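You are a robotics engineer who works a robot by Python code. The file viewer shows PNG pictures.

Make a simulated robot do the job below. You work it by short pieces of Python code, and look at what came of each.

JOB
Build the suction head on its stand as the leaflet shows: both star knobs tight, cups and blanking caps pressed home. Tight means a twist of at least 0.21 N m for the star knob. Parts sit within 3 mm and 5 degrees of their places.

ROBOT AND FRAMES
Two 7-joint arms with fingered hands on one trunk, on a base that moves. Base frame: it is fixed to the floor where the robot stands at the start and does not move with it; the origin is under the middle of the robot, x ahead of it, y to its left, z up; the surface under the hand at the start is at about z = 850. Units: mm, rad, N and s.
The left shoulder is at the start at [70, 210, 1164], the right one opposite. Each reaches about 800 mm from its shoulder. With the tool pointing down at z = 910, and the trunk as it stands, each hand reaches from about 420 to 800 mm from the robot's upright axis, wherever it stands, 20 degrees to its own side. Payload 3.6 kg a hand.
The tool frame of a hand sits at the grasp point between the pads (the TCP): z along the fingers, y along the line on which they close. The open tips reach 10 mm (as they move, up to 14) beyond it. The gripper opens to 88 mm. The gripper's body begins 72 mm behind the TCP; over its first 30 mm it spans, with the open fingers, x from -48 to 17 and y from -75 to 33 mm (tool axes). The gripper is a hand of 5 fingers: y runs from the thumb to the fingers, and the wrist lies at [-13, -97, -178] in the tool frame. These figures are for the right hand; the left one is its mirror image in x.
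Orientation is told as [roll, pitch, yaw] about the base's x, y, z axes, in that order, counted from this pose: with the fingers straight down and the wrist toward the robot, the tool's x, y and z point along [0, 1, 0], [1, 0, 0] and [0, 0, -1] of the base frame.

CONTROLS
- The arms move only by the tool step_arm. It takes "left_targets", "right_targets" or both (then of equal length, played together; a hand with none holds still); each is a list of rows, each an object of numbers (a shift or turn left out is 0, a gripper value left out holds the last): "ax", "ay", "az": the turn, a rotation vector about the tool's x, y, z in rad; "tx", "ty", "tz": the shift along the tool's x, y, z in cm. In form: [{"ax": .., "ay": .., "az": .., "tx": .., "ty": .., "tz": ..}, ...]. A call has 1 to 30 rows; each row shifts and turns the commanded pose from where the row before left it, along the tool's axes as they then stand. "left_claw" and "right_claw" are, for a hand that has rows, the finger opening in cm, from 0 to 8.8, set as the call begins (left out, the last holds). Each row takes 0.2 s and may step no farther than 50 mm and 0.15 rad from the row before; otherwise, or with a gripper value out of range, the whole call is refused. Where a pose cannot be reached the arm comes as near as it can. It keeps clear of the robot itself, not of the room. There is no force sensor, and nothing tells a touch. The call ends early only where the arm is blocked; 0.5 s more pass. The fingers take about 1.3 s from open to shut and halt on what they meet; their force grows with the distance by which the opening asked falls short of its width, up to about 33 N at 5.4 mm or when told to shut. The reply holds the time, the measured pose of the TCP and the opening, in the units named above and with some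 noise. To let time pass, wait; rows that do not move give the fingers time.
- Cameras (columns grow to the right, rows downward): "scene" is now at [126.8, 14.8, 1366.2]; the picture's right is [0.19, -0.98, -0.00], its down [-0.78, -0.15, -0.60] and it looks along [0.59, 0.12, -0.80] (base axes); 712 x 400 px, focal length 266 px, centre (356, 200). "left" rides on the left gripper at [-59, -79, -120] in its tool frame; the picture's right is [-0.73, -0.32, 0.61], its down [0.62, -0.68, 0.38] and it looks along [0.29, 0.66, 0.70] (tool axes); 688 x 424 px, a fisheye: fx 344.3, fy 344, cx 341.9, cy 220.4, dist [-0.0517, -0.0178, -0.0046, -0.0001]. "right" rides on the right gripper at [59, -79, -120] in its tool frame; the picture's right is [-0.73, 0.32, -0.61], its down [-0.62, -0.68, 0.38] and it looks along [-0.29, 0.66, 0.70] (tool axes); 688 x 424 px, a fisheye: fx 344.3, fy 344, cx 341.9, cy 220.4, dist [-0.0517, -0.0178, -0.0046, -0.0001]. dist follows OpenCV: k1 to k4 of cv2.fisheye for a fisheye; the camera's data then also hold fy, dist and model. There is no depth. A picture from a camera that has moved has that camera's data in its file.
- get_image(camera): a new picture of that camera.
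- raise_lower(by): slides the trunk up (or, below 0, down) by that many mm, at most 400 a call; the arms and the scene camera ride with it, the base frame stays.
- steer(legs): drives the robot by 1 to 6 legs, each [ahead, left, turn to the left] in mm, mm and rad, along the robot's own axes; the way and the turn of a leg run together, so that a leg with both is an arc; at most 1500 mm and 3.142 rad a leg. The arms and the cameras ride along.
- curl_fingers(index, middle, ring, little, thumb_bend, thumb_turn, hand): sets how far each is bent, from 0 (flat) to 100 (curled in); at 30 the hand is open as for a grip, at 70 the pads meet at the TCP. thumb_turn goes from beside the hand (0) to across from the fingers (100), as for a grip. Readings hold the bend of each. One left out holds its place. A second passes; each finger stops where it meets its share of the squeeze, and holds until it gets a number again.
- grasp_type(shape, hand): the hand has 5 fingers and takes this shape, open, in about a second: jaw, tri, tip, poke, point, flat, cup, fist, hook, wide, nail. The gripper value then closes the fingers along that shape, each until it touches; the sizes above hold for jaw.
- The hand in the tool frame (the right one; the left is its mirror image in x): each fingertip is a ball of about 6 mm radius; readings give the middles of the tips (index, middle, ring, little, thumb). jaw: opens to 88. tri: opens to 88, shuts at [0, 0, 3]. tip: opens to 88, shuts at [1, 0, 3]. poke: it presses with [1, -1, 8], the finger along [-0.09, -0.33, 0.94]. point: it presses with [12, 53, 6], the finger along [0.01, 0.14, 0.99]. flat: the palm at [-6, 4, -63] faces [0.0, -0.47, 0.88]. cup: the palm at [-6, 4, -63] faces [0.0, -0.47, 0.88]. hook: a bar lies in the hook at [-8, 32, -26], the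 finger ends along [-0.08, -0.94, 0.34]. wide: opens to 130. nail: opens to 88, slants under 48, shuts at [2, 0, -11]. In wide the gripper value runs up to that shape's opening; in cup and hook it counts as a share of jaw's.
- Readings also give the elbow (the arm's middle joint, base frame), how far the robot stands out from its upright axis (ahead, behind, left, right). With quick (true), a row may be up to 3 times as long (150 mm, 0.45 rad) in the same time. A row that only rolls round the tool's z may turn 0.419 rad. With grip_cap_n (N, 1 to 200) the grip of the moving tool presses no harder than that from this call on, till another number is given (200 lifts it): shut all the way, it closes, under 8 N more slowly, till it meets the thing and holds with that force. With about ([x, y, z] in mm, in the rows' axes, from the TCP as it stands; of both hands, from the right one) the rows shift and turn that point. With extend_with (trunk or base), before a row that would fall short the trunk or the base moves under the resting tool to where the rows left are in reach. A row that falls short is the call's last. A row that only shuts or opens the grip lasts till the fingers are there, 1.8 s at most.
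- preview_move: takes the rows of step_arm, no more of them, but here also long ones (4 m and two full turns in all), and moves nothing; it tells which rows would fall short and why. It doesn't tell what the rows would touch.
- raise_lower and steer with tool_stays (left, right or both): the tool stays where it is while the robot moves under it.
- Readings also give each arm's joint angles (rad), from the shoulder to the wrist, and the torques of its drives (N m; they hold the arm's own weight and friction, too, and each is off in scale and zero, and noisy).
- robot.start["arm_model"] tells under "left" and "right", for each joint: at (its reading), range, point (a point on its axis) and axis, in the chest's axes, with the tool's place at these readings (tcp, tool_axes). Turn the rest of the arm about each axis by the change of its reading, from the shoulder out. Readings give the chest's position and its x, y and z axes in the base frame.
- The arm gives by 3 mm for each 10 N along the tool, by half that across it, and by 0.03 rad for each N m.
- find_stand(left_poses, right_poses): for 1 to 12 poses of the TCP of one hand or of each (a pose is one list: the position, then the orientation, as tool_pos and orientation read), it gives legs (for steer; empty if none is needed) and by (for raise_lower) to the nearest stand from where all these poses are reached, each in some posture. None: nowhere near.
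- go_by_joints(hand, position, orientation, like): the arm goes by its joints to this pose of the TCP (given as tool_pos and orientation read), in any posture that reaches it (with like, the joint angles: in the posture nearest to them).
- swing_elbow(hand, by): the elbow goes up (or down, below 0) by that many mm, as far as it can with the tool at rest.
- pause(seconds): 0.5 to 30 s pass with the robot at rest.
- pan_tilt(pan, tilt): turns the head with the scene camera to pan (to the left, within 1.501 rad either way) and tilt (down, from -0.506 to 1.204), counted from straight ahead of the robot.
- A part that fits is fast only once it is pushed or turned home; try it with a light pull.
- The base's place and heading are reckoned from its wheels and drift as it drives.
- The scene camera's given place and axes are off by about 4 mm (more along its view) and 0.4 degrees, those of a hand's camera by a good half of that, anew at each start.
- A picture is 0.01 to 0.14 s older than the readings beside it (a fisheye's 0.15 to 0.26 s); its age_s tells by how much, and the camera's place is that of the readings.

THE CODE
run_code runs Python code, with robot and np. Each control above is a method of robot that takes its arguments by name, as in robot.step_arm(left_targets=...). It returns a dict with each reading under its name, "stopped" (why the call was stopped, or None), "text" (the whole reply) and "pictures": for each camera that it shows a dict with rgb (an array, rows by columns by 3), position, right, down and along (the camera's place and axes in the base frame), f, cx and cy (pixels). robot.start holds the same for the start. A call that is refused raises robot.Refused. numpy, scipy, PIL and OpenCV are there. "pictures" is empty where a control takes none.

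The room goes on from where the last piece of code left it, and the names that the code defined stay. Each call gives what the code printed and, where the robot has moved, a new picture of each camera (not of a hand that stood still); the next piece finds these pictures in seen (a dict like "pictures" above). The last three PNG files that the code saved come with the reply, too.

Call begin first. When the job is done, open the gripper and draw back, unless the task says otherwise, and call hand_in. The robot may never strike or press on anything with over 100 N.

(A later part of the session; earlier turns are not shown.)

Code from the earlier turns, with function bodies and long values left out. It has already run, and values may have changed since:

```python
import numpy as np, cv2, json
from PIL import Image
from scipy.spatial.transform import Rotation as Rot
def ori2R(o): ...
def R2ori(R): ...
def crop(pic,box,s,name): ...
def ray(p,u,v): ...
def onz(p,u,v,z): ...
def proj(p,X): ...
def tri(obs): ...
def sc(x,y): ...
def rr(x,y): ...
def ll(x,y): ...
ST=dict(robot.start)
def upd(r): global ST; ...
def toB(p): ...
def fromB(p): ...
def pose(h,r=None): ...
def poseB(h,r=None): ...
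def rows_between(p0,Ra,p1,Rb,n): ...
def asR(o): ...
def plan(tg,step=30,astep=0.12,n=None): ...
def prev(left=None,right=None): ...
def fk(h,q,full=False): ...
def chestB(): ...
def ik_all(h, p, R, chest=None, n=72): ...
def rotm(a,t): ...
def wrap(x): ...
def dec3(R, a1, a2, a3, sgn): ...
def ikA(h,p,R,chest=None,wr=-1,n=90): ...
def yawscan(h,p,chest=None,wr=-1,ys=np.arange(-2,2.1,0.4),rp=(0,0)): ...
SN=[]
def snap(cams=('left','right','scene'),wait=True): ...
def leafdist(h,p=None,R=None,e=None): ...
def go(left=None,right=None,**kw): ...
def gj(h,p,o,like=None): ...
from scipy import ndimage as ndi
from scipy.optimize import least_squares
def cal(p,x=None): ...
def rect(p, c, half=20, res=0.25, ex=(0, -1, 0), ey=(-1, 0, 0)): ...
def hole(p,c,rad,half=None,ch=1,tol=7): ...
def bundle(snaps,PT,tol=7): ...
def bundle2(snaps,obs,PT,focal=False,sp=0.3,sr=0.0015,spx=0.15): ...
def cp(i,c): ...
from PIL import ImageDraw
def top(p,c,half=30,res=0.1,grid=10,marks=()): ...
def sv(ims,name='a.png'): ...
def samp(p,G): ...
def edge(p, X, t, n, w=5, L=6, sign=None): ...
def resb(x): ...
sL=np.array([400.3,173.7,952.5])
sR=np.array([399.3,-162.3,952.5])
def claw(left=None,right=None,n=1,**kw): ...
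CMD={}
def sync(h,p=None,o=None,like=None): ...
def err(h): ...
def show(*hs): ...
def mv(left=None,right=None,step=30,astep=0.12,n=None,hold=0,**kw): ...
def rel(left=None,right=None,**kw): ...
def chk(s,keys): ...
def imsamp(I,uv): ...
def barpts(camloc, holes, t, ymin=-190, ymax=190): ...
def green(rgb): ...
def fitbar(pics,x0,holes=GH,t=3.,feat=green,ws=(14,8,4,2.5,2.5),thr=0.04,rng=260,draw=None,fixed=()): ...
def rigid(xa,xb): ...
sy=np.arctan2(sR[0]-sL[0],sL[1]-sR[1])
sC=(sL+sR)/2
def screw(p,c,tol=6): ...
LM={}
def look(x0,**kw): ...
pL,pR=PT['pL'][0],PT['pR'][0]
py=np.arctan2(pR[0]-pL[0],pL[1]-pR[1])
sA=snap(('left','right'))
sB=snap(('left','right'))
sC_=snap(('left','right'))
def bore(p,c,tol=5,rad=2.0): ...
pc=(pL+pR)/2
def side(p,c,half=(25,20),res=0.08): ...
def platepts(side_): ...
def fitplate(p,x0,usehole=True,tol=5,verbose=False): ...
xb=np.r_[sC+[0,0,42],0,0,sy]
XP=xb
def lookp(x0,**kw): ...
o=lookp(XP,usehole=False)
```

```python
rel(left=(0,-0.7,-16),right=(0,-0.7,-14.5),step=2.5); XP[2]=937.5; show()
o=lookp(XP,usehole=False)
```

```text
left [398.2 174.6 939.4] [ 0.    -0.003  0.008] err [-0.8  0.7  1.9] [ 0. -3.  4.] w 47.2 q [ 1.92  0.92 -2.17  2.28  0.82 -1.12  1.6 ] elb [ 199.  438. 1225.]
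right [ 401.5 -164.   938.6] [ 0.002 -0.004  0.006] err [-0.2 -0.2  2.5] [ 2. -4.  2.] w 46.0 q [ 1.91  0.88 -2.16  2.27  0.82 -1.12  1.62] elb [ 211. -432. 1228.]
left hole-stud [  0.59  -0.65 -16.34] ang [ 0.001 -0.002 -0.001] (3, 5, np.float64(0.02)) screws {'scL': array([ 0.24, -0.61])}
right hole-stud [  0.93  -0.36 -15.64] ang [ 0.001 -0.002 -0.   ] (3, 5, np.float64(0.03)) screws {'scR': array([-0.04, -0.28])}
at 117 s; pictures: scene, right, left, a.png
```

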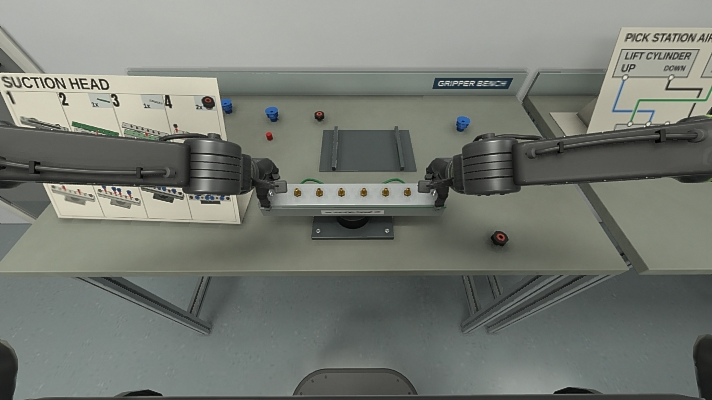

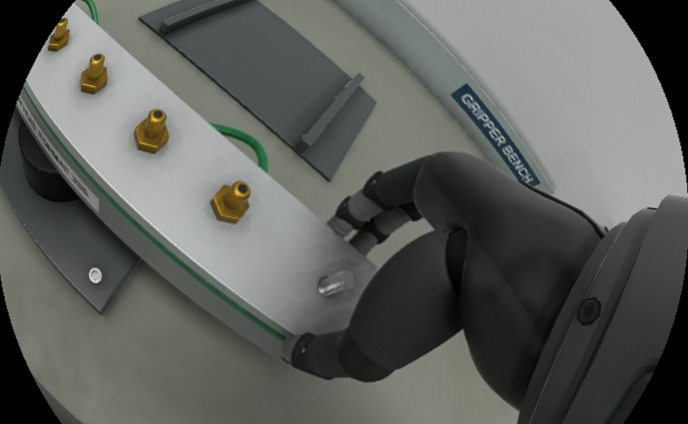

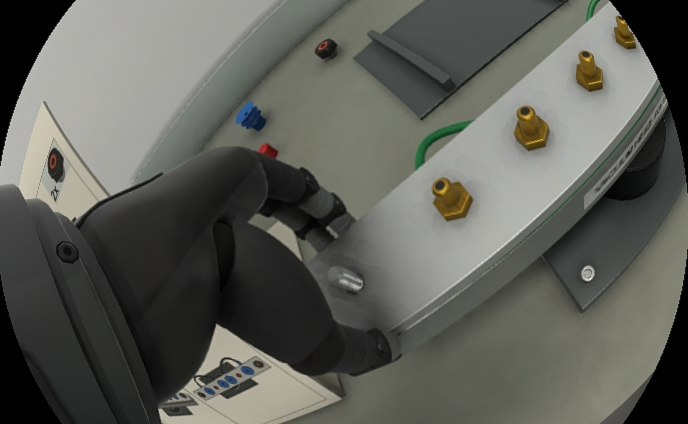

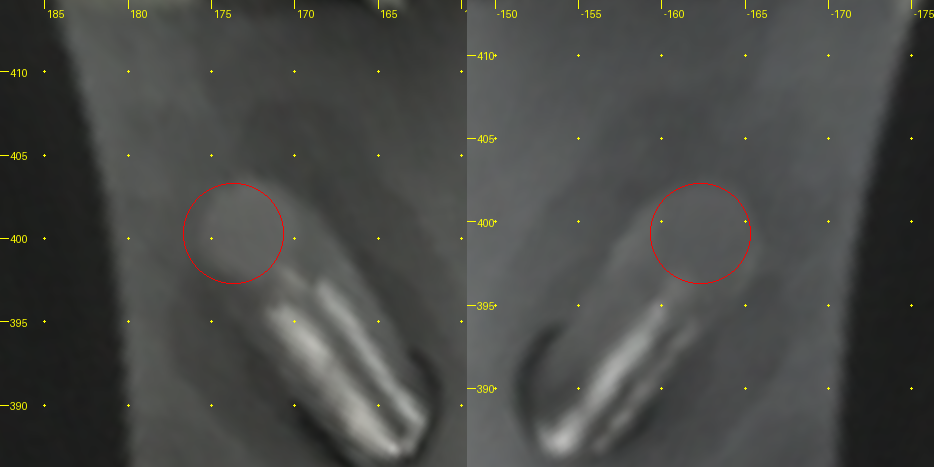

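```python
claw(74,74)
rel(left=(0,0,50),right=(0,0,50),step=12); XP[2]=936.5; o=lookp(XP,usehole=False); sPl=SN[-1]
k2=onz(cal(snap(('scene',),wait=False)['scene']),499.5,236,872); print(k2)
KS=[]
mv(left=((400,140,1060),[0,0,0]),right=((400,-300,1010),[0,0,0]),step=25); KS.append(snap(('right',)))
mv(right=((k2[0]+25,k2[1]-20,930),[0,0,0]),step=20); KS.append(snap(('right',))); show('right')
Image.fromarray(np.hstack([s_['right']['rgb'] for s_ in KS])).save('a.png')
```

```text
left hole-stud [  0.69  -0.53 -16.62] ang [-0.001 -0.005 -0.001] (3, 5, np.float64(0.03)) screws {'scL': array([ 0.62, -0.64])}
right hole-stud [  1.3   -0.43 -15.96] ang [-0.    -0.005 -0.002] (3, 5, np.float64(0.06)) screws {'scR': array([ 0.47, -0.26])}
[ 335.384 -307.25   872.   ]
right [ 361.4 -329.4  929. ] [-0.002  0.    -0.   ] err [ 1.  -2.1 -1. ] [-2. -0. -0.] w 76.6 q [ 1.96  1.55 -2.2   2.3   0.88 -0.96  0.98] elb [  35. -518. 1164.]
at 125 s; pictures: scene, right, left, a.png
```

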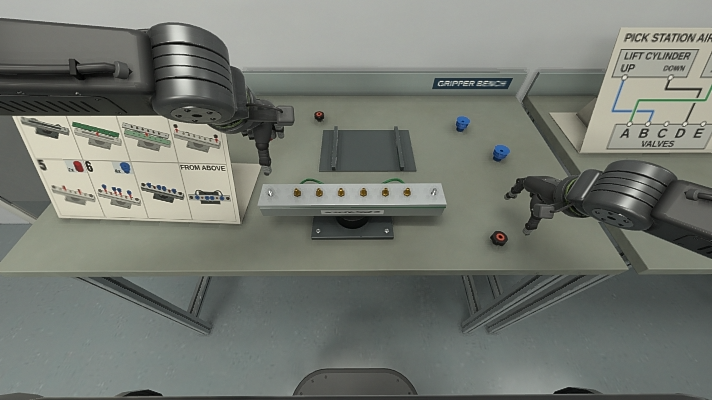

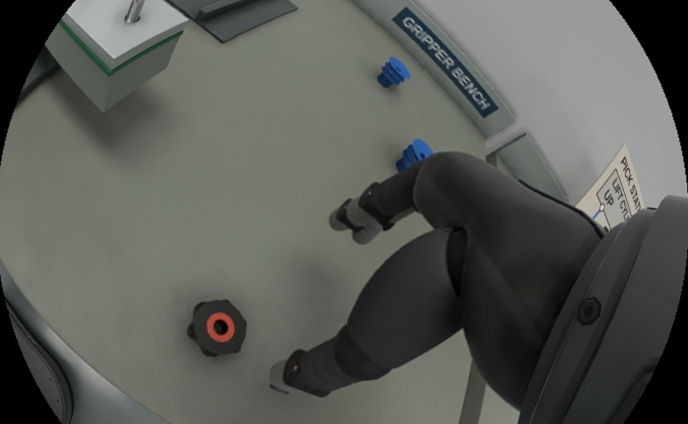

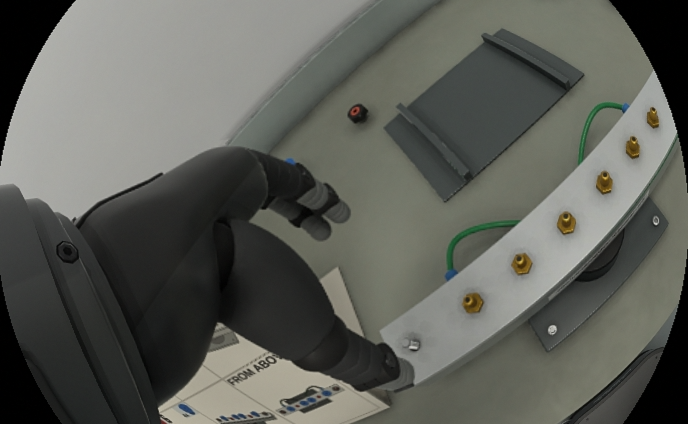

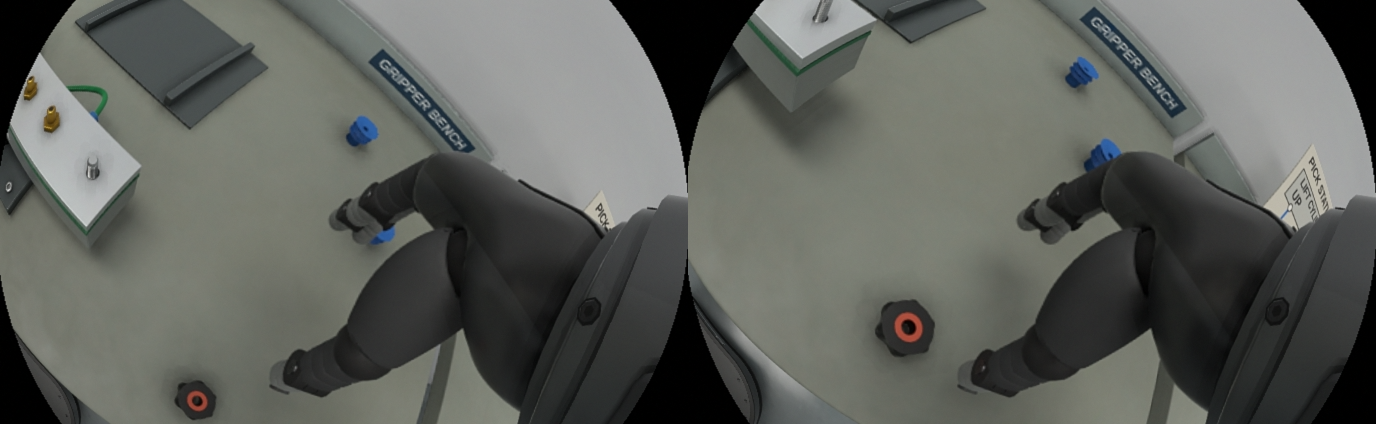

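```python
def ring(p,c,tol=15):
    uv=proj(p,c)
    if not(10<uv[0]<p['rgb'].shape[1]-10 and 10<uv[1]<p['rgb'].shape[0]-10) or (p['cam']!='scene' and np.hypot(uv[0]-p['cx'],uv[1]-p['cy'])>330): return None
    im,G=rect(p,c,tol+10,0.2); f=im.astype(float); y=f[...,0]-f[...,1]
    hi=np.percentile(y,99.3)
    if hi<25: return None
    lab,n=ndi.label(y>hi*0.45); i=np.argmax(np.bincount(lab.ravel())[1:])+1; m=ndi.binary_fill_holes(lab==i)
    ev=np.linalg.eigvalsh(np.cov(G[m].T))[1:]
    if ev[1]/ev[0]>1.35: return None
    return G[m].mean(0),np.sqrt(m.sum()/np.pi)*0.2
def locate(f,c,pics,maxd=500,its=2,**kw):
    c=np.array(c,float)
    for it in range(its):
        H=[(p,f(p,c,**kw)) for p in pics if np.linalg.norm(p['position']-c)<maxd]; H=[(p,h) for p,h in H if h]
        c,e=tri([(p,*proj(p,h[0])) for p,h in H])
    print('loc',c.round(2),len(H),'err',np.abs(e).mean().round(2),'r',np.round(np.median([h[1] for p,h in H]),2)); return c
allp=[cp(i,c) for i in range(len(SN)) for c in('left','right') if c in SN[i]]
K1=locate(ring,(770,110,872),allp,maxd=400)
K2=locate(ring,(335,-307,K1[2]),[cal(s_['right']) for s_ in KS]+[cp(0,'scene')],maxd=800)
p=cal(KS[1]['right']); h=ring(p,np.r_[K2[:2],K1[2]]); print(h); K2=h[0]
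sv([top(p,K2,25,0.08,grid=5,marks=[(K2,16)]),top(cal(sA['left']),K1,25,0.08,grid=5,marks=[(K1,16)])])
sv([side(cal(sC_['left']),K1-[0,0,10]),side(cp(11,'left'),K1-[0,0,10])],'b.png')
```

```text
loc [769.46 109.81 871.5 ] 10 err 0.74 r 8.67
loc [ 334.73 -308.69  871.12] 3 err 0.42 r 8.35
(array([ 334.334, -308.096,  871.5  ]), np.float64(8.196880551507052))
at 125 s; pictures: a.png, b.png
```

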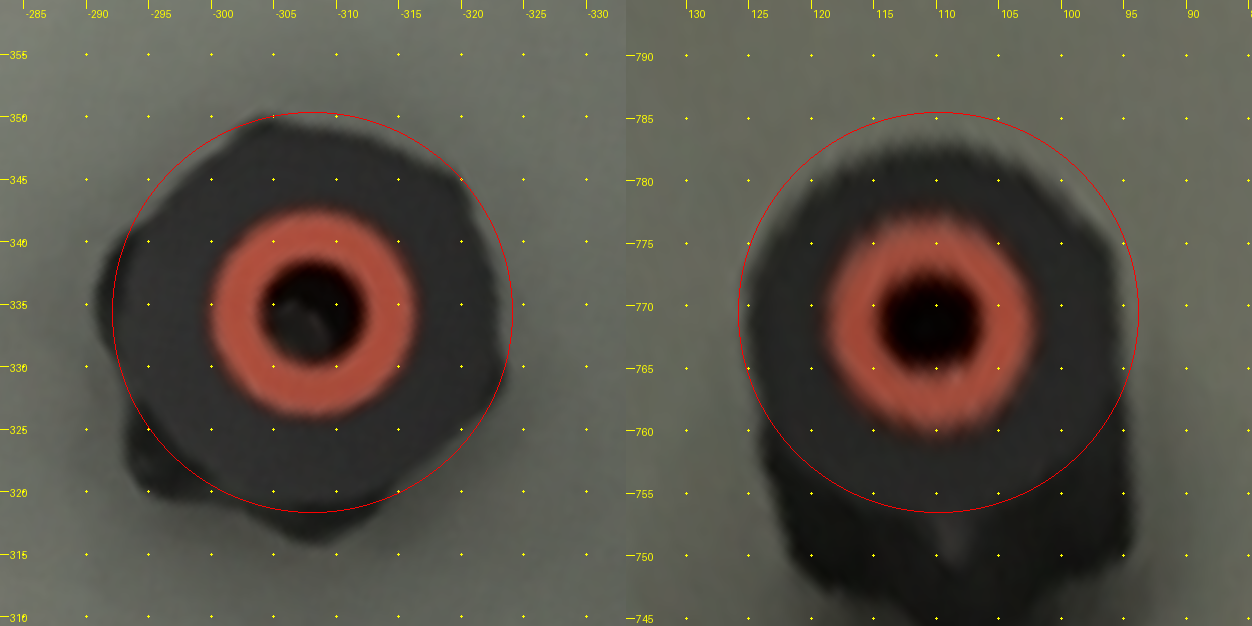

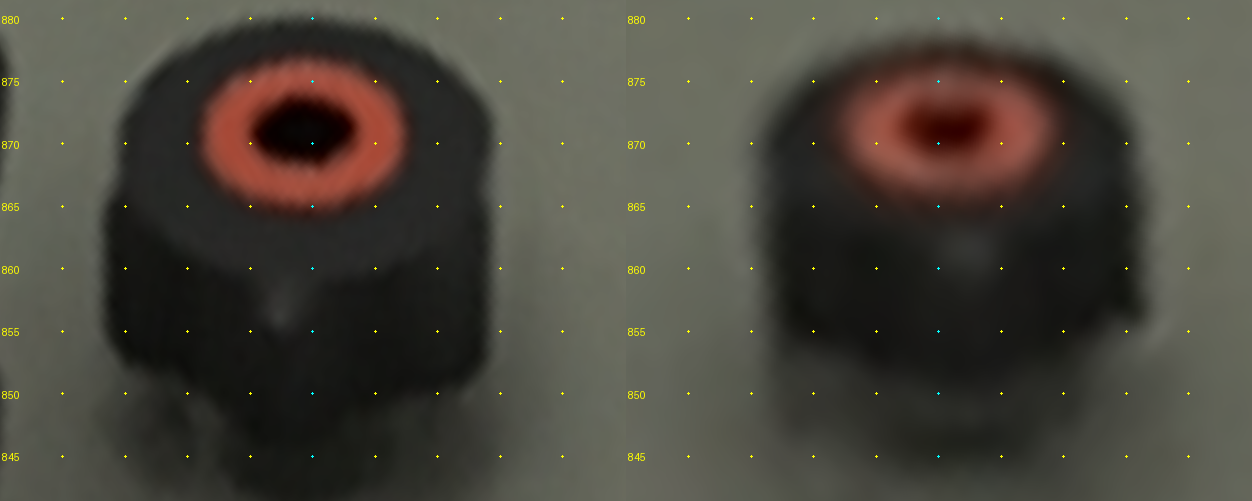

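```python
print(ikA('right',(334,-308,868),[0,0,-0.28]))
mv(right=((K2[0],K2[1],905),[0,0,-0.28]),step=15,right_claw=4.8); show('right'); print(ST['right_fingertips'])
s=snap(('right',)); p=cal(s['right']); h=ring(p,K2); print(h, 'TCP',poseB('right')[0])
d=h[0]-poseB('right')[0]
rel(right=(d[0],d[1],868.5-poseB('right')[0][2]),step=8); show('right')
s=snap(('right',)); p=cal(s['right']); h=ring(p,K2); print(h, 'TCP',poseB('right')[0])
```

```text
(np.float64(0.14066065108514136), array([-0.798,  2.376,  0.003,  2.373,  0.303, -0.838,  2.381]), array([ 179.005, -424.94 , 1300.519]))
right [ 334.9 -311.4  905.2] [ 0.003 -0.007 -0.283] err [ 0.6 -3.4  0.2] [ 1. -8. -3.] w 46.7 q [ 1.86  1.47 -2.24  2.44  0.62 -1.18  1.51] elb [  59. -517. 1168.]
[[7.0, 32.5, 4.0], [-7.0, 27.8, 3.0], [-19.8, -5.8, -46.9], [-29.9, -6.7, -51.8], [-0.4, -27.6, 1.6]]
(array([ 334.631, -309.067,  871.5  ]), np.float64(8.19921020355111)) TCP [ 334.867 -311.543  905.1  ]
right [ 333.8 -306.1  869. ] [ 0.     0.005 -0.284] err [-0.3 -0.5  0.6] [ 1.  5. -4.] w 47.1 q [ 1.72  1.41 -2.22  2.39  0.52 -1.14  1.6 ] elb [  77. -510. 1156.]
(array([ 334.324, -308.867,  871.5  ]), np.float64(7.997971913397457)) TCP [ 333.87  -306.172  869.2  ]
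at 130 s; pictures: scene, right
```

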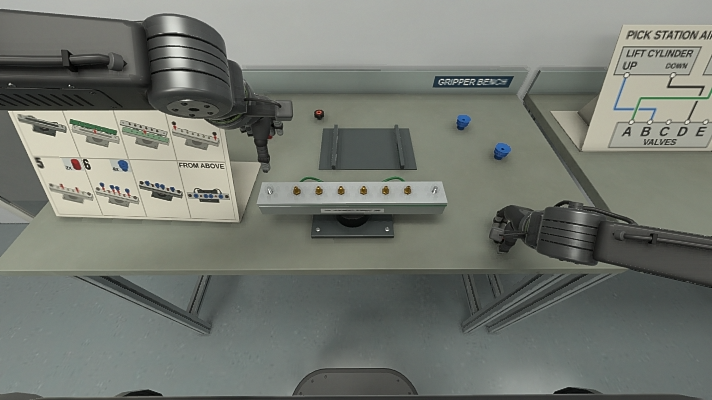

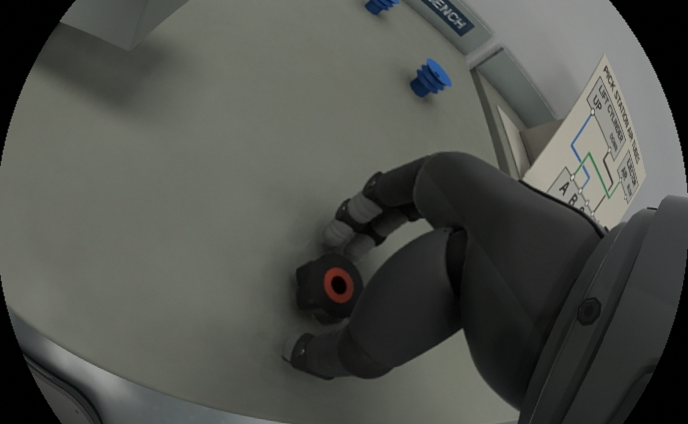

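```python
rel(right=(0.4,-2.4,-0.3)); show('right')
claw(right=0,grip_cap_n=15); show('right'); print(ST['right_fingertips'])
rel(right=(0,0,20),step=7); show('right'); print(ST['right_fingertips'])
s=snap(('right',)); crop(s['right'],(260,200,420,380),5,'a.png')
```

```text
right [ 334.8 -308.1  867.8] [ 0.     0.003 -0.284] err [ 0.3 -0.1 -0.3] [ 1.  3. -4.] w 47.1 q [ 1.72  1.41 -2.21  2.39  0.52 -1.14  1.59] elb [  76. -511. 1156.]
right [ 334.8 -308.1  868. ] [ 0.     0.003 -0.284] err [ 0.3 -0.1 -0.1] [ 1.  3. -4.] w 24.5 q [ 1.72  1.41 -2.21  2.39  0.52 -1.14  1.59] elb [  76. -511. 1156.]
[[7.3, 17.1, 3.0], [-8.1, 17.6, 3.7], [-21.2, -5.9, -46.3], [-31.6, -7.5, -53.1], [-0.2, -21.0, 2.3]]
right [ 332.7 -306.5  889.2] [ 0.     0.003 -0.284] err [-1.8  1.5  1.1] [ 1.  3. -4.] w 23.6 q [ 1.76  1.44 -2.17  2.42  0.59 -1.18  1.53] elb [  64. -514. 1160.]
[[7.4, 16.0, 2.6], [-7.6, 17.6, 4.0], [-21.2, -4.7, -54.5], [-30.8, -6.8, -58.8], [-0.2, -21.0, 2.3]]
at 134 s; pictures: scene, right, a.png
```

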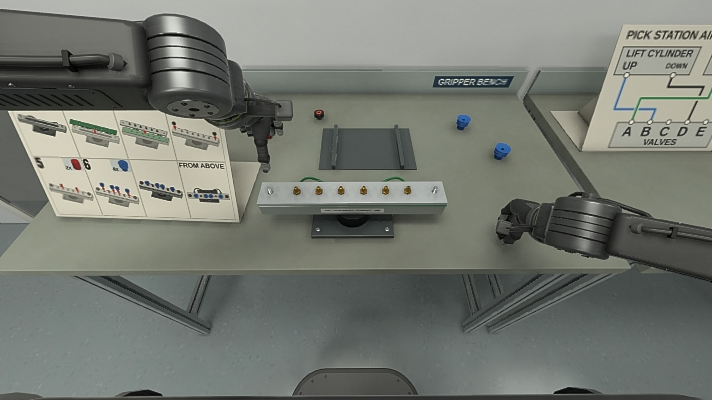

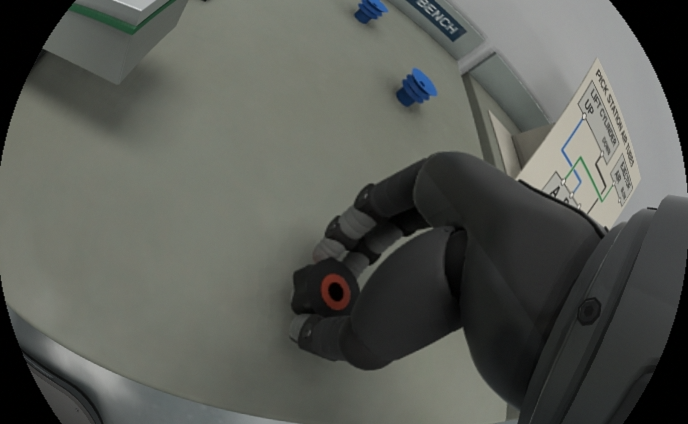

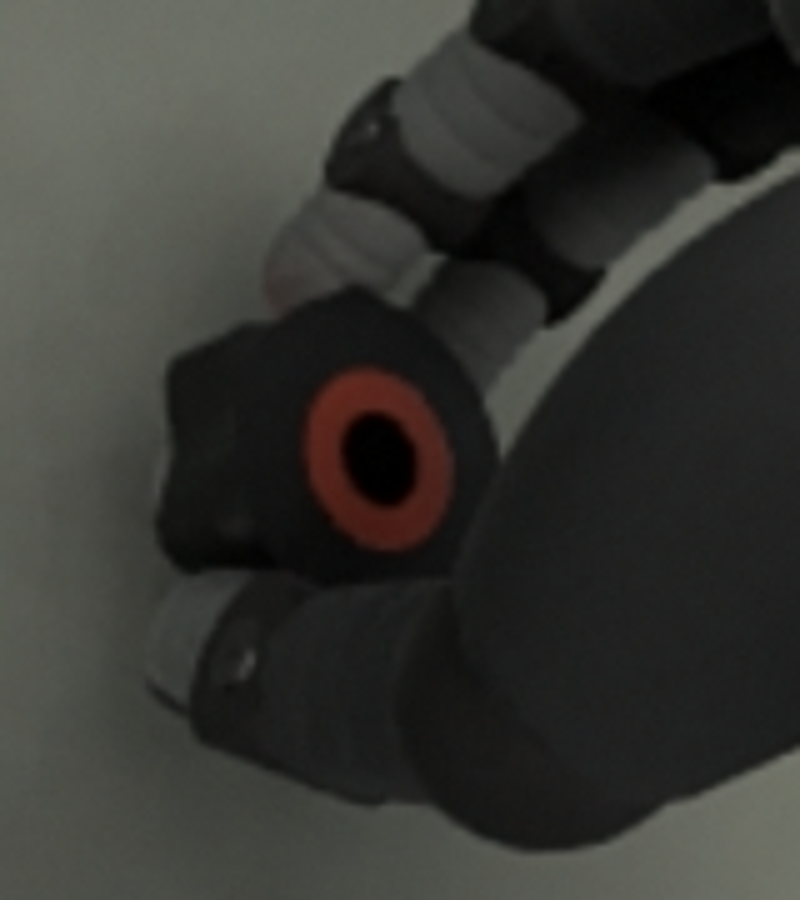

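```python
def axisR(a,b): return Rot.from_rotvec([a,b,0]).as_matrix()
def fitcirc(pics,c0,circles,feat,tilt0=(0,0),ws=(6,3,2,2),thr=0.15,draw=None,free_r=False,arc=None):
    # circles: list of (radius, dz, sign) sign=+1: feature high inside
    x=np.r_[c0,tilt0,0.]; Fs=[feat(p['rgb']) for p in pics]; ang=np.arange(0,6.28,0.1)
    def pts(x,r,dz,a): return x[:3]+np.c_[(r+x[5]*r)*np.cos(a),(r+x[5]*r)*np.sin(a),np.full(len(a),dz)]@axisR(x[3],x[4]).T
    for w in ws:
        M=[]
        for p,I in zip(pics,Fs):
            for r,dz,sg in circles:
                uv=proj(p,pts(x,r,dz,ang)); tt=proj(p,pts(x,r,dz,ang+.02))-uv; n=np.c_[tt[:,1],-tt[:,0]]; n/=np.linalg.norm(n,axis=1)[:,None]
                n*=np.sign(((uv-uv.mean(0))*n).sum(1))[:,None]
                s=np.arange(-w,w+.01,0.05); v=imsamp(I,uv[:,None]+s[None,:,None]*n[:,None]); g=-sg*ndi.gaussian_filter1d(v,12,axis=1,order=1,mode='nearest')*20
                i=g.argmax(1); ok=(g.max(1)>thr*np.percentile(g.max(1),80)*3)&(i>3)&(i<len(s)-4)
                if arc is not None: ok&=arc(p,pts(x,r,dz,ang)-x[:3])
                M.append((p,r,dz,ang[ok],uv[ok]+s[i][ok,None]*n[ok],n[ok]))
        def res(x): return np.concatenate([((proj(p,pts(x,r,dz,a))-uv)*n).sum(1) for p,r,dz,a,uv,n in M]+[[x[5]*(0.1 if free_r else 1e4)],(x[3:5]-tilt0)*1.0]+([[(x[2]-c0[2])*100]] if free_r=='z' else []))
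        o=least_squares(res,x,loss='cauchy',f_scale=max(0.3,w/8),x_scale=[1,1,1,.02,.02,.01]); x=o.x
    if draw:
        ims=[]
        for p in pics:
            u0,v0=np.round(proj(p,x[:3])).astype(int); im=Image.fromarray(p['rgb']).crop((u0-50,v0-50,u0+50,v0+50)).resize((600,600),Image.BICUBIC); d=ImageDraw.Draw(im)
            for r,dz,sg in circles:
                for u,v in (proj(p,pts(x,r,dz,ang))-[u0-50,v0-50]+.5)*6: d.ellipse([u-1,v-1,u+1,v+1],fill='yellow')
            ims.append(np.array(im))
        sv(ims,draw)
    return x,(len(o.fun),np.median(abs(o.fun)).round(2))
orange=lambda rgb: rgb[...,0].astype(float)-0.6*rgb[...,1]
K2t=np.array([334.4,-308.8,871.3])
for s_ in(SN[-2],SN[-3],KS[1]):
    print(fitcirc([cal(s_['right'])],K2t,[(8,0,1)],orange,free_r='z'),fitcirc([cal(s_['right'])],K2t,[(4.2,0,-1)],orange,free_r='z'))
p=cal(SN[-1]['right']); P,R=poseB('right',SN[-1]['st'])
x,q=fitcirc([p],P+[-1,0,3],[(8,0,1)],orange,draw='a.png'); print(x,q,R.T@(x[:3]-P))
```

```text
(array([ 334.422, -309.225,  871.3  ,   -0.011,   -0.016,   -0.002]), (67, np.float64(0.06))) (array([ 334.39 , -309.176,  871.3  ,    0.006,    0.025,   -0.018]), (67, np.float64(0.05)))
(array([ 334.643, -309.217,  871.3  ,   -0.007,   -0.023,    0.01 ]), (67, np.float64(0.05))) (array([ 334.713, -309.27 ,  871.3  ,    0.053,    0.018,   -0.002]), (67, np.float64(0.05)))
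(array([ 334.371, -308.146,  871.3  ,    0.016,   -0.015,    0.01 ]), (67, np.float64(0.05))) (array([ 334.372, -308.145,  871.3  ,   -0.002,    0.021,   -0.004]), (67, np.float64(0.03)))
[ 329.452 -308.802  894.088    0.039   -0.01     0.   ] (66, np.float64(0.08)) [-3.1   -2.352 -4.881]
at 134 s; pictures: a.png
```

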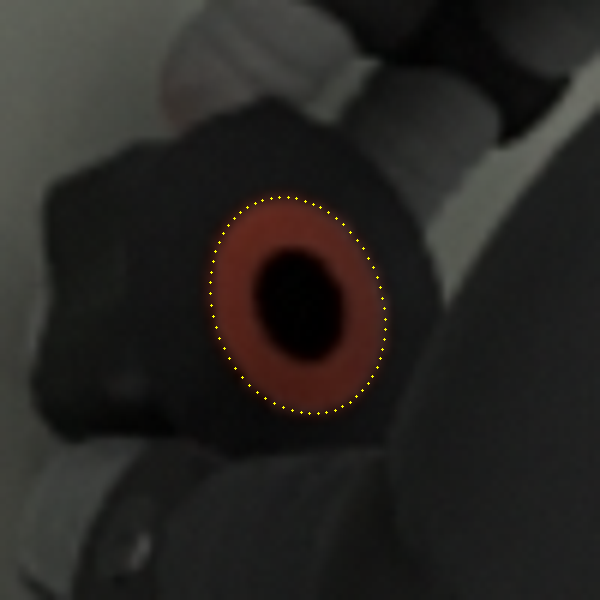

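```python
def trunk(by):
    z0=ST['chest position'][2]; r=upd(robot.raise_lower(by=by))
    for h in CMD: CMD[h]=(CMD[h][0]+[0,0,by],CMD[h][1])
    print('chest',toB(ST['chest position']).round(1)); return r
trunk(110); show()
mv(right=((399,-200,1010),[0,0,0.5]),step=25); show('right')
mv(right=((399.3,-162.3,1000),[0,0,1.75]),step=25); show('right')
mv(left=((400,20,1010),[0,0,-0.6]),step=25); show()
```

```text
chest [ -66.7   -2.  1273.5]
left [ 398.8  141.6 1168.1] [ 0.    -0.002 -0.   ] err [-1.2  1.6 -1.9] [ 0. -2. -0.] w 75.3 q [ 2.19  0.85 -1.99  2.24  1.27 -1.24  1.45] elb [ 189.  420. 1392.]
right [ 333.5 -307.5  998.1] [ 0.     0.003 -0.284] err [-1.   0.5  0. ] [ 1.  3. -4.] w 22.3 q [ 1.73  1.45 -2.14  2.42  0.59 -1.18  1.52] elb [  66. -513. 1268.]
right [ 399.3 -200.2 1009. ] [-0.003 -0.003  0.5  ] err [ 0.3 -0.2 -1. ] [-1. -4. -0.] w 22.3 q [ 1.75  1.13 -2.1   2.17  0.92 -0.71  0.84] elb [ 153. -479. 1292.]
right [ 399.  -163.2 1000.1] [ 0.006 -0.003  1.748] err [-0.3 -0.9  0.1] [ 2.  6. -2.] w 22.0 q [ 1.56  0.91 -1.87  1.7   2.16 -0.96 -1.24] elb [ 213. -435. 1268.]
left [ 399.2   20.4 1010.7] [ 0.     0.004 -0.595] err [-0.8  0.4  0.7] [2. 3. 5.] w 75.4 q [ 1.76  0.54 -2.09  2.07  0.81 -0.83  1.32] elb [ 276.  345. 1319.]
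right [ 399.  -163.7 1000.1] [ 0.005 -0.002  1.748] err [-0.3 -1.4  0.1] [ 1.  5. -2.] w 22.0 q [ 1.56  0.9  -1.87  1.7   2.16 -0.95 -1.24] elb [ 211. -435. 1271.]
at 143 s; pictures: scene, right, left
```

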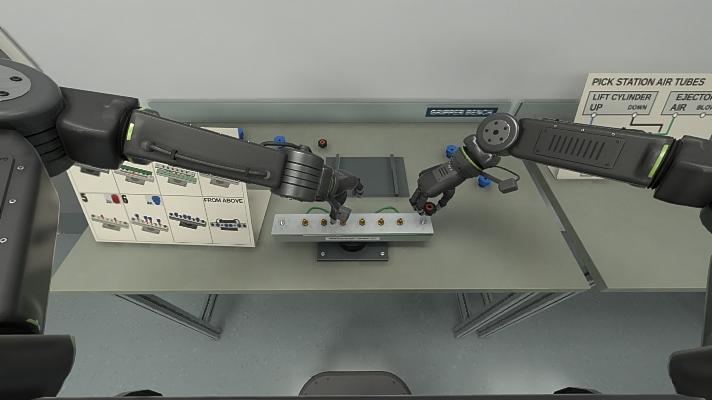

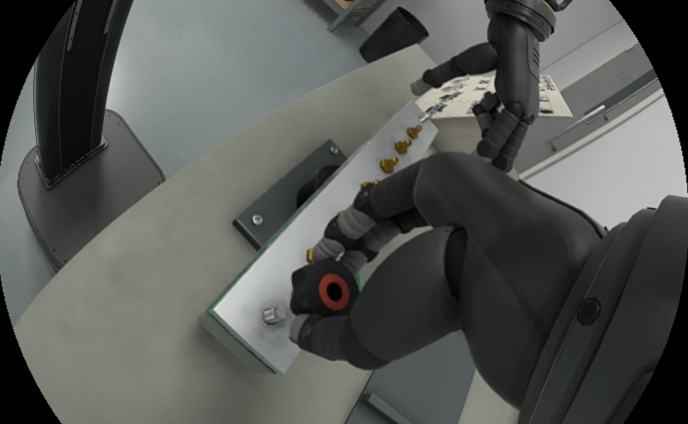

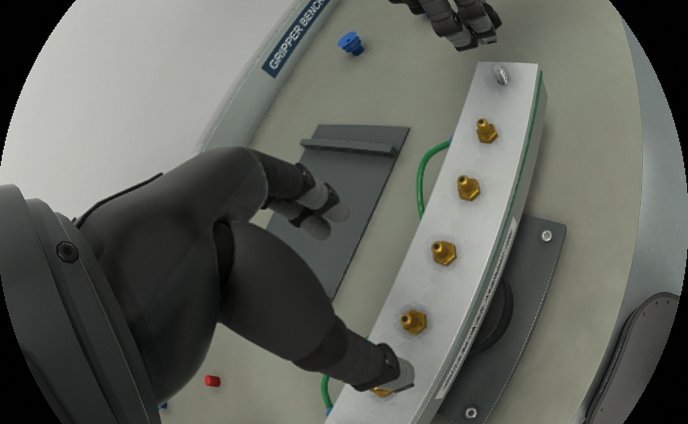

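```python
print(ikA('left',(320,-40,990),[0,-0.25,-0.45]))
mv(left=((330,-10,1010),[0,-0.15,-0.5]),step=25)
mv(left=((320,-40,985),[0,-0.3,-0.5]),step=20); show()
s=snap(('left','right')); P,R=poseB('right')
x,q=fitcirc([cal(s['right'])],P+R@[-2.5,-2.3,-4.5],[(8,0,1)],orange); print(x,q,R.T@(x[:3]-P))
u,v=proj(cal(s['left']),P); print(u,v)
crop(s['left'],(int(u)-60,max(0,int(v)-50),int(u)+60,int(v)+70),7,'a.png')
```

```text
(np.float64(0.173076160493828), array([ 1.862,  0.069, -2.374,  2.284,  0.307, -1.241,  2.307]), array([ 302.1  ,  208.395, 1348.322]))
left [316.6 -39.9 986.1] [ 0.001 -0.295 -0.5  ] err [-3.4  0.1  1.1] [3. 4. 0.] w 75.4 q [ 1.45  0.37 -2.07  2.31  0.13 -1.36  1.81] elb [ 291.  296. 1231.]
right [ 397.8 -162.9 1000.7] [ 0.005 -0.002  1.748] err [-1.5 -0.6  0.7] [ 1.  5. -2.] w 22.4 q [ 1.56  0.91 -1.87  1.7   2.16 -0.96 -1.23] elb [ 210. -435. 1271.]
[ 401.147 -166.11  1006.579    0.057   -0.038    0.   ] (66, np.float64(0.06)) [-2.688 -3.838 -5.9  ]
381.52690915831715 88.02549283323421
at 146 s; pictures: scene, left, a.png
```

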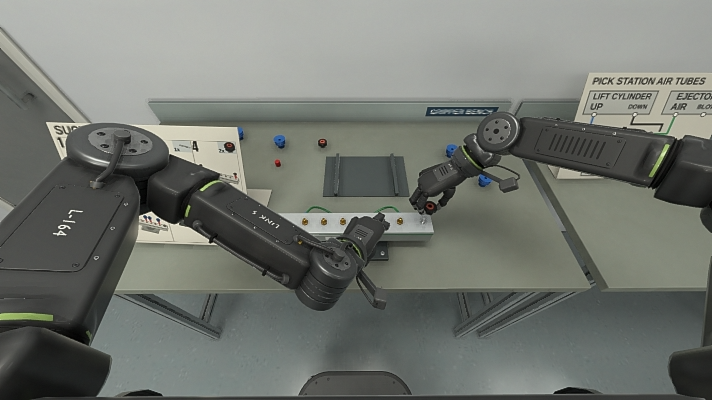

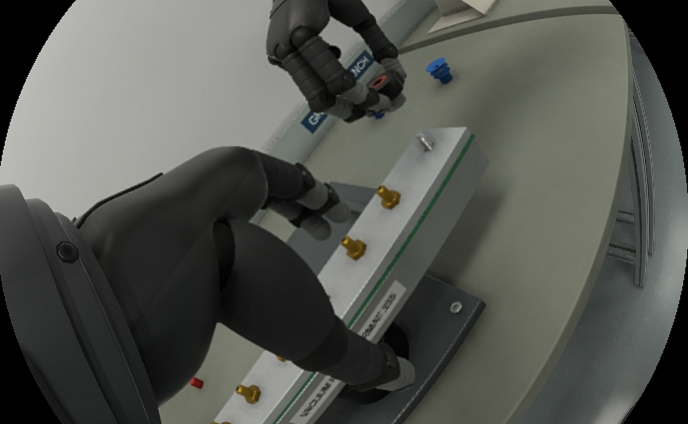

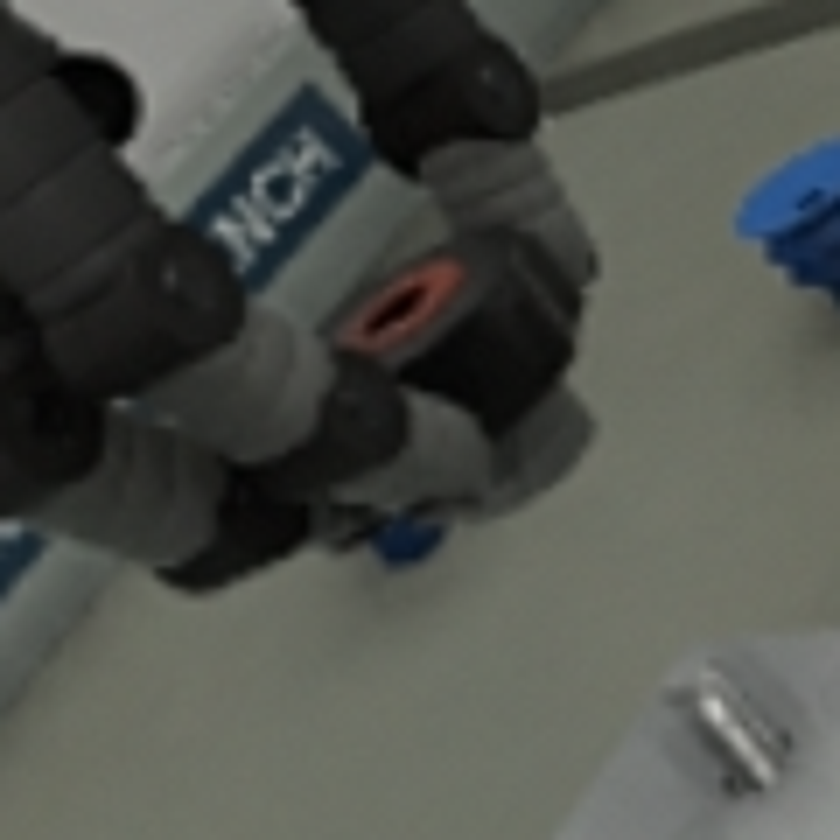

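```python
pr,pl=cal(s['right']),cal(s['left'])
x,q=fitcirc([pr,pl],x[:3],[(8,0,1)],orange,draw='a.png',free_r=True); print(x,q,R.T@(x[:3]-P))
def sideov(p,c,x=None,half=(25,32),res=0.08,prof=(),extra=()):
    im=Image.fromarray(side(p,c,half,res)); dr=ImageDraw.Draw(im)
    d=np.array(c)-p['position']; d[2]=0; d/=np.linalg.norm(d); ex=np.array([d[1],-d[0],0]); o=p['position']
    def put(W,col):
        W=o+(W-o)*(((np.array(c)-o)@d)/((W-o)@d))[:,None]
        for a,z in zip((W-c)@ex,W[:,2]):
            u=(half[0]+a)/res; v=(c[2]+half[1]-z)/res; dr.ellipse([u-1,v-1,u+1,v+1],fill=col)
    a=np.arange(0,6.28,0.1)
    if x is not None:
        for r,dz in prof: put(x[:3]+np.c_[r*np.cos(a),r*np.sin(a),np.full(len(a),dz)]@axisR(x[3],x[4]).T,'lime')
    for C,r in extra: put(np.array(C)+np.c_[r*np.cos(a),r*np.sin(a),0*a],'red')
    return np.array(im)
sv([sideov(pl,np.r_[sR[:2],975],x,half=(25,45),res=0.1,prof=[(8,0),(9,-21)],extra=[(sR,3),(sR-[0,0,16],4)]),top(pr,sR,(25,45),0.1,grid=5,marks=[(sR,3)])],'b.png')
```

```text
[ 401.637 -165.149 1005.22     0.032   -0.062    0.017] (115, np.float64(0.19)) [-3.346 -2.981 -4.542]
at 146 s; pictures: a.png, b.png
```

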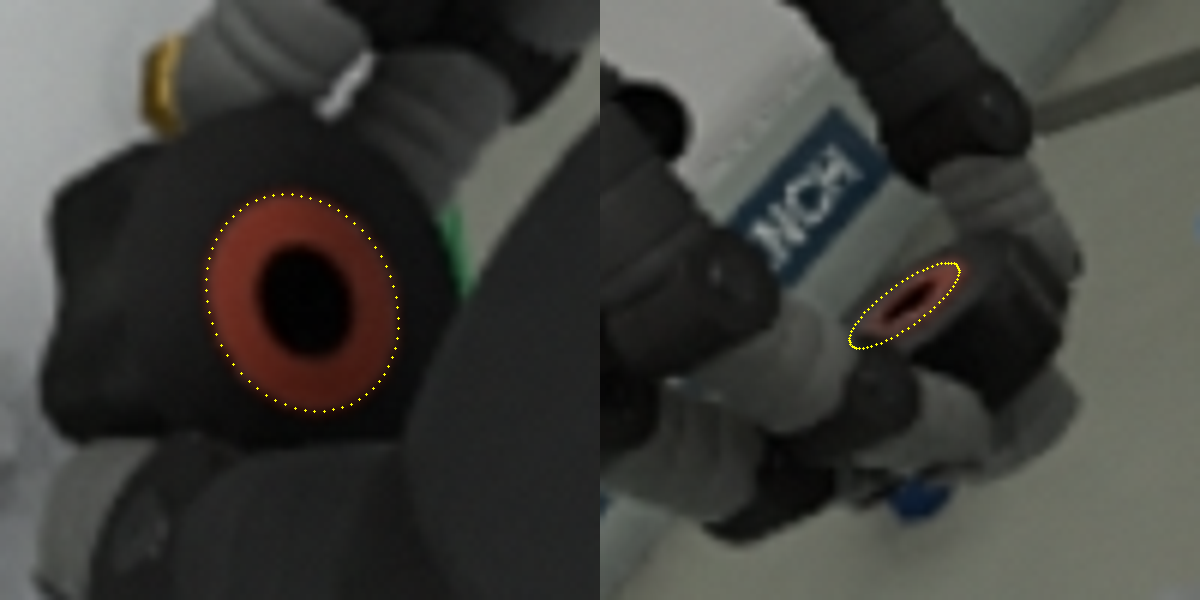

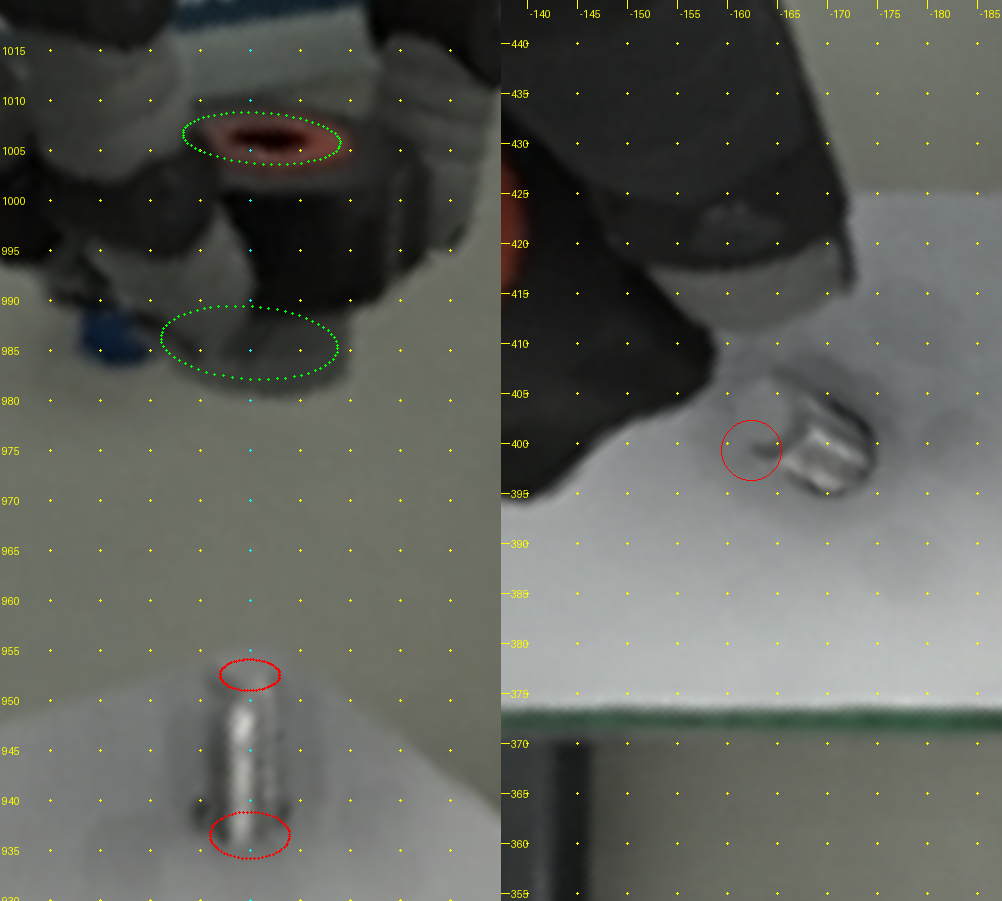

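```python
i0=len(SN)
mv(left=((360,30,1030),[0,0,-0.5]),right=((420,-170,1030),None),step=25)
for L,R_ in[(((470,70,1030),[0,0,-1.7]),((470,-150,1030),[0,0,1.75])),
            (((450,40,1000),[0,0,-1.7]),((450,-170,1000),[0,0,1.7])),
            (((450,90,1010),[0,0,-1.15]),((450,-130,1010),[0,0,1.15])),
            (((430,120,1010),[0,0,-0.6]),((430,-140,1010),[0,0,0.6])),
            (((400,130,1010),[0,0,0.0]),((400,-150,1010),[0,0,0.0])),
            (((380,140,1010),[0,0,0.45]),((380,-170,1010),[0,0,-0.45]))]:
    mv(left=L,right=R_,step=25); show(); print(leafdist('left')); snap(('left','right'))
Image.fromarray(np.vstack([np.hstack([SN[i]['left']['rgb'],SN[i]['right']['rgb']]) for i in(i0,i0+1,i0+2)])).save('a.png')
```

```text
left [ 467.9   73.4 1029.2] [-0.003 -0.001 -1.704] err [-2.1  3.4 -0.8] [-1.  3. -4.] w 75.4 q [ 1.55  0.58 -1.77  1.4   2.18 -1.01 -1.12] elb [ 272.  357. 1265.]
right [ 470.3 -149.2 1030.6] [-0.002 -0.003  1.749] err [0.3 0.8 0.6] [ 3. -1. -1.] w 22.6 q [ 1.54  0.72 -1.75  1.37  2.22 -1.13 -1.3 ] elb [ 248. -393. 1264.]
leaflet dist: forearm 130.0 hand 125.0
left [446.6  39.9 997.9] [-0.003  0.004 -1.705] err [-3.4 -0.1 -2.1] [ 4.  2. -5.] w 75.4 q [ 1.51  0.54 -1.8   1.47  2.11 -0.9  -1.03] elb [ 276.  345. 1258.]
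right [ 451.3 -170.2  999.8] [ 0.001 -0.004  1.703] err [ 1.3 -0.2 -0.2] [4. 2. 3.] w 22.6 q [ 1.48  0.81 -1.76  1.46  2.18 -1.05 -1.3 ] elb [ 231. -414. 1251.]
leaflet dist: forearm 143.0 hand 146.0
left [ 448.3   92.2 1008.1] [-0.002  0.002 -1.149] err [-1.7  2.2 -1.9] [1. 3. 1.] w 75.4 q [ 1.71  0.74 -2.05  1.76  1.79 -0.55 -0.28] elb [ 244.  398. 1298.]
right [ 450.3 -127.7 1010.3] [0.001 0.001 1.151] err [0.3 2.3 0.3] [-1.  1.  1.] w 22.6 q [ 1.66  0.83 -1.97  1.75  1.82 -0.61 -0.4 ] elb [ 226. -423. 1284.]
leaflet dist: forearm 148.0 hand 136.0
left [ 428.5  122.2 1008.5] [ 0.003  0.    -0.6  ] err [-1.5  2.2 -1.5] [ 2. -2.  0.] w 75.4 q [ 1.74  0.85 -2.08  2.04  0.96 -0.69  0.9 ] elb [ 222.  423. 1300.]
right [ 429.7 -140.1 1011.3] [-0.001  0.     0.601] err [-0.3 -0.1  1.3] [-1. -1.  1.] w 22.6 q [ 1.76  0.89 -2.09  2.04  1.   -0.67  0.84] elb [ 213. -437. 1299.]
leaflet dist: forearm 199.0 hand 136.0
left [ 398.6  133.2 1010.4] [-0.002 -0.002 -0.004] err [-1.4  3.2  0.4] [-2. -2. -4.] w 75.4 q [ 1.63  0.82 -1.98  2.22  0.69 -1.23  1.65] elb [ 230.  413. 1281.]
right [ 400.3 -149.2 1011.7] [0.006 0.002 0.003] err [0.3 0.8 1.7] [6. 2. 3.] w 22.6 q [ 1.62  0.87 -1.97  2.22  0.7  -1.21  1.6 ] elb [ 218. -427. 1285.]
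leaflet dist: forearm 258.0 hand 137.0
left [ 378.3  141.4 1009.1] [0.    0.001 0.448] err [-1.7  1.4 -0.9] [-0.  1. -2.] w 75.4 q [ 1.85  0.6  -2.21  2.25  0.88 -1.42  2.24] elb [ 262.  364. 1334.]
right [ 380.  -169.6 1009.5] [ 0.001 -0.001 -0.448] err [-0.   0.4 -0.5] [ 0. -1.  2.] w 22.6 q [ 1.83  0.72 -2.2   2.27  0.83 -1.42  2.16] elb [ 244. -393. 1326.]
leaflet dist: forearm 283.0 hand 138.0
at 160 s; pictures: scene, right, left, a.png
```

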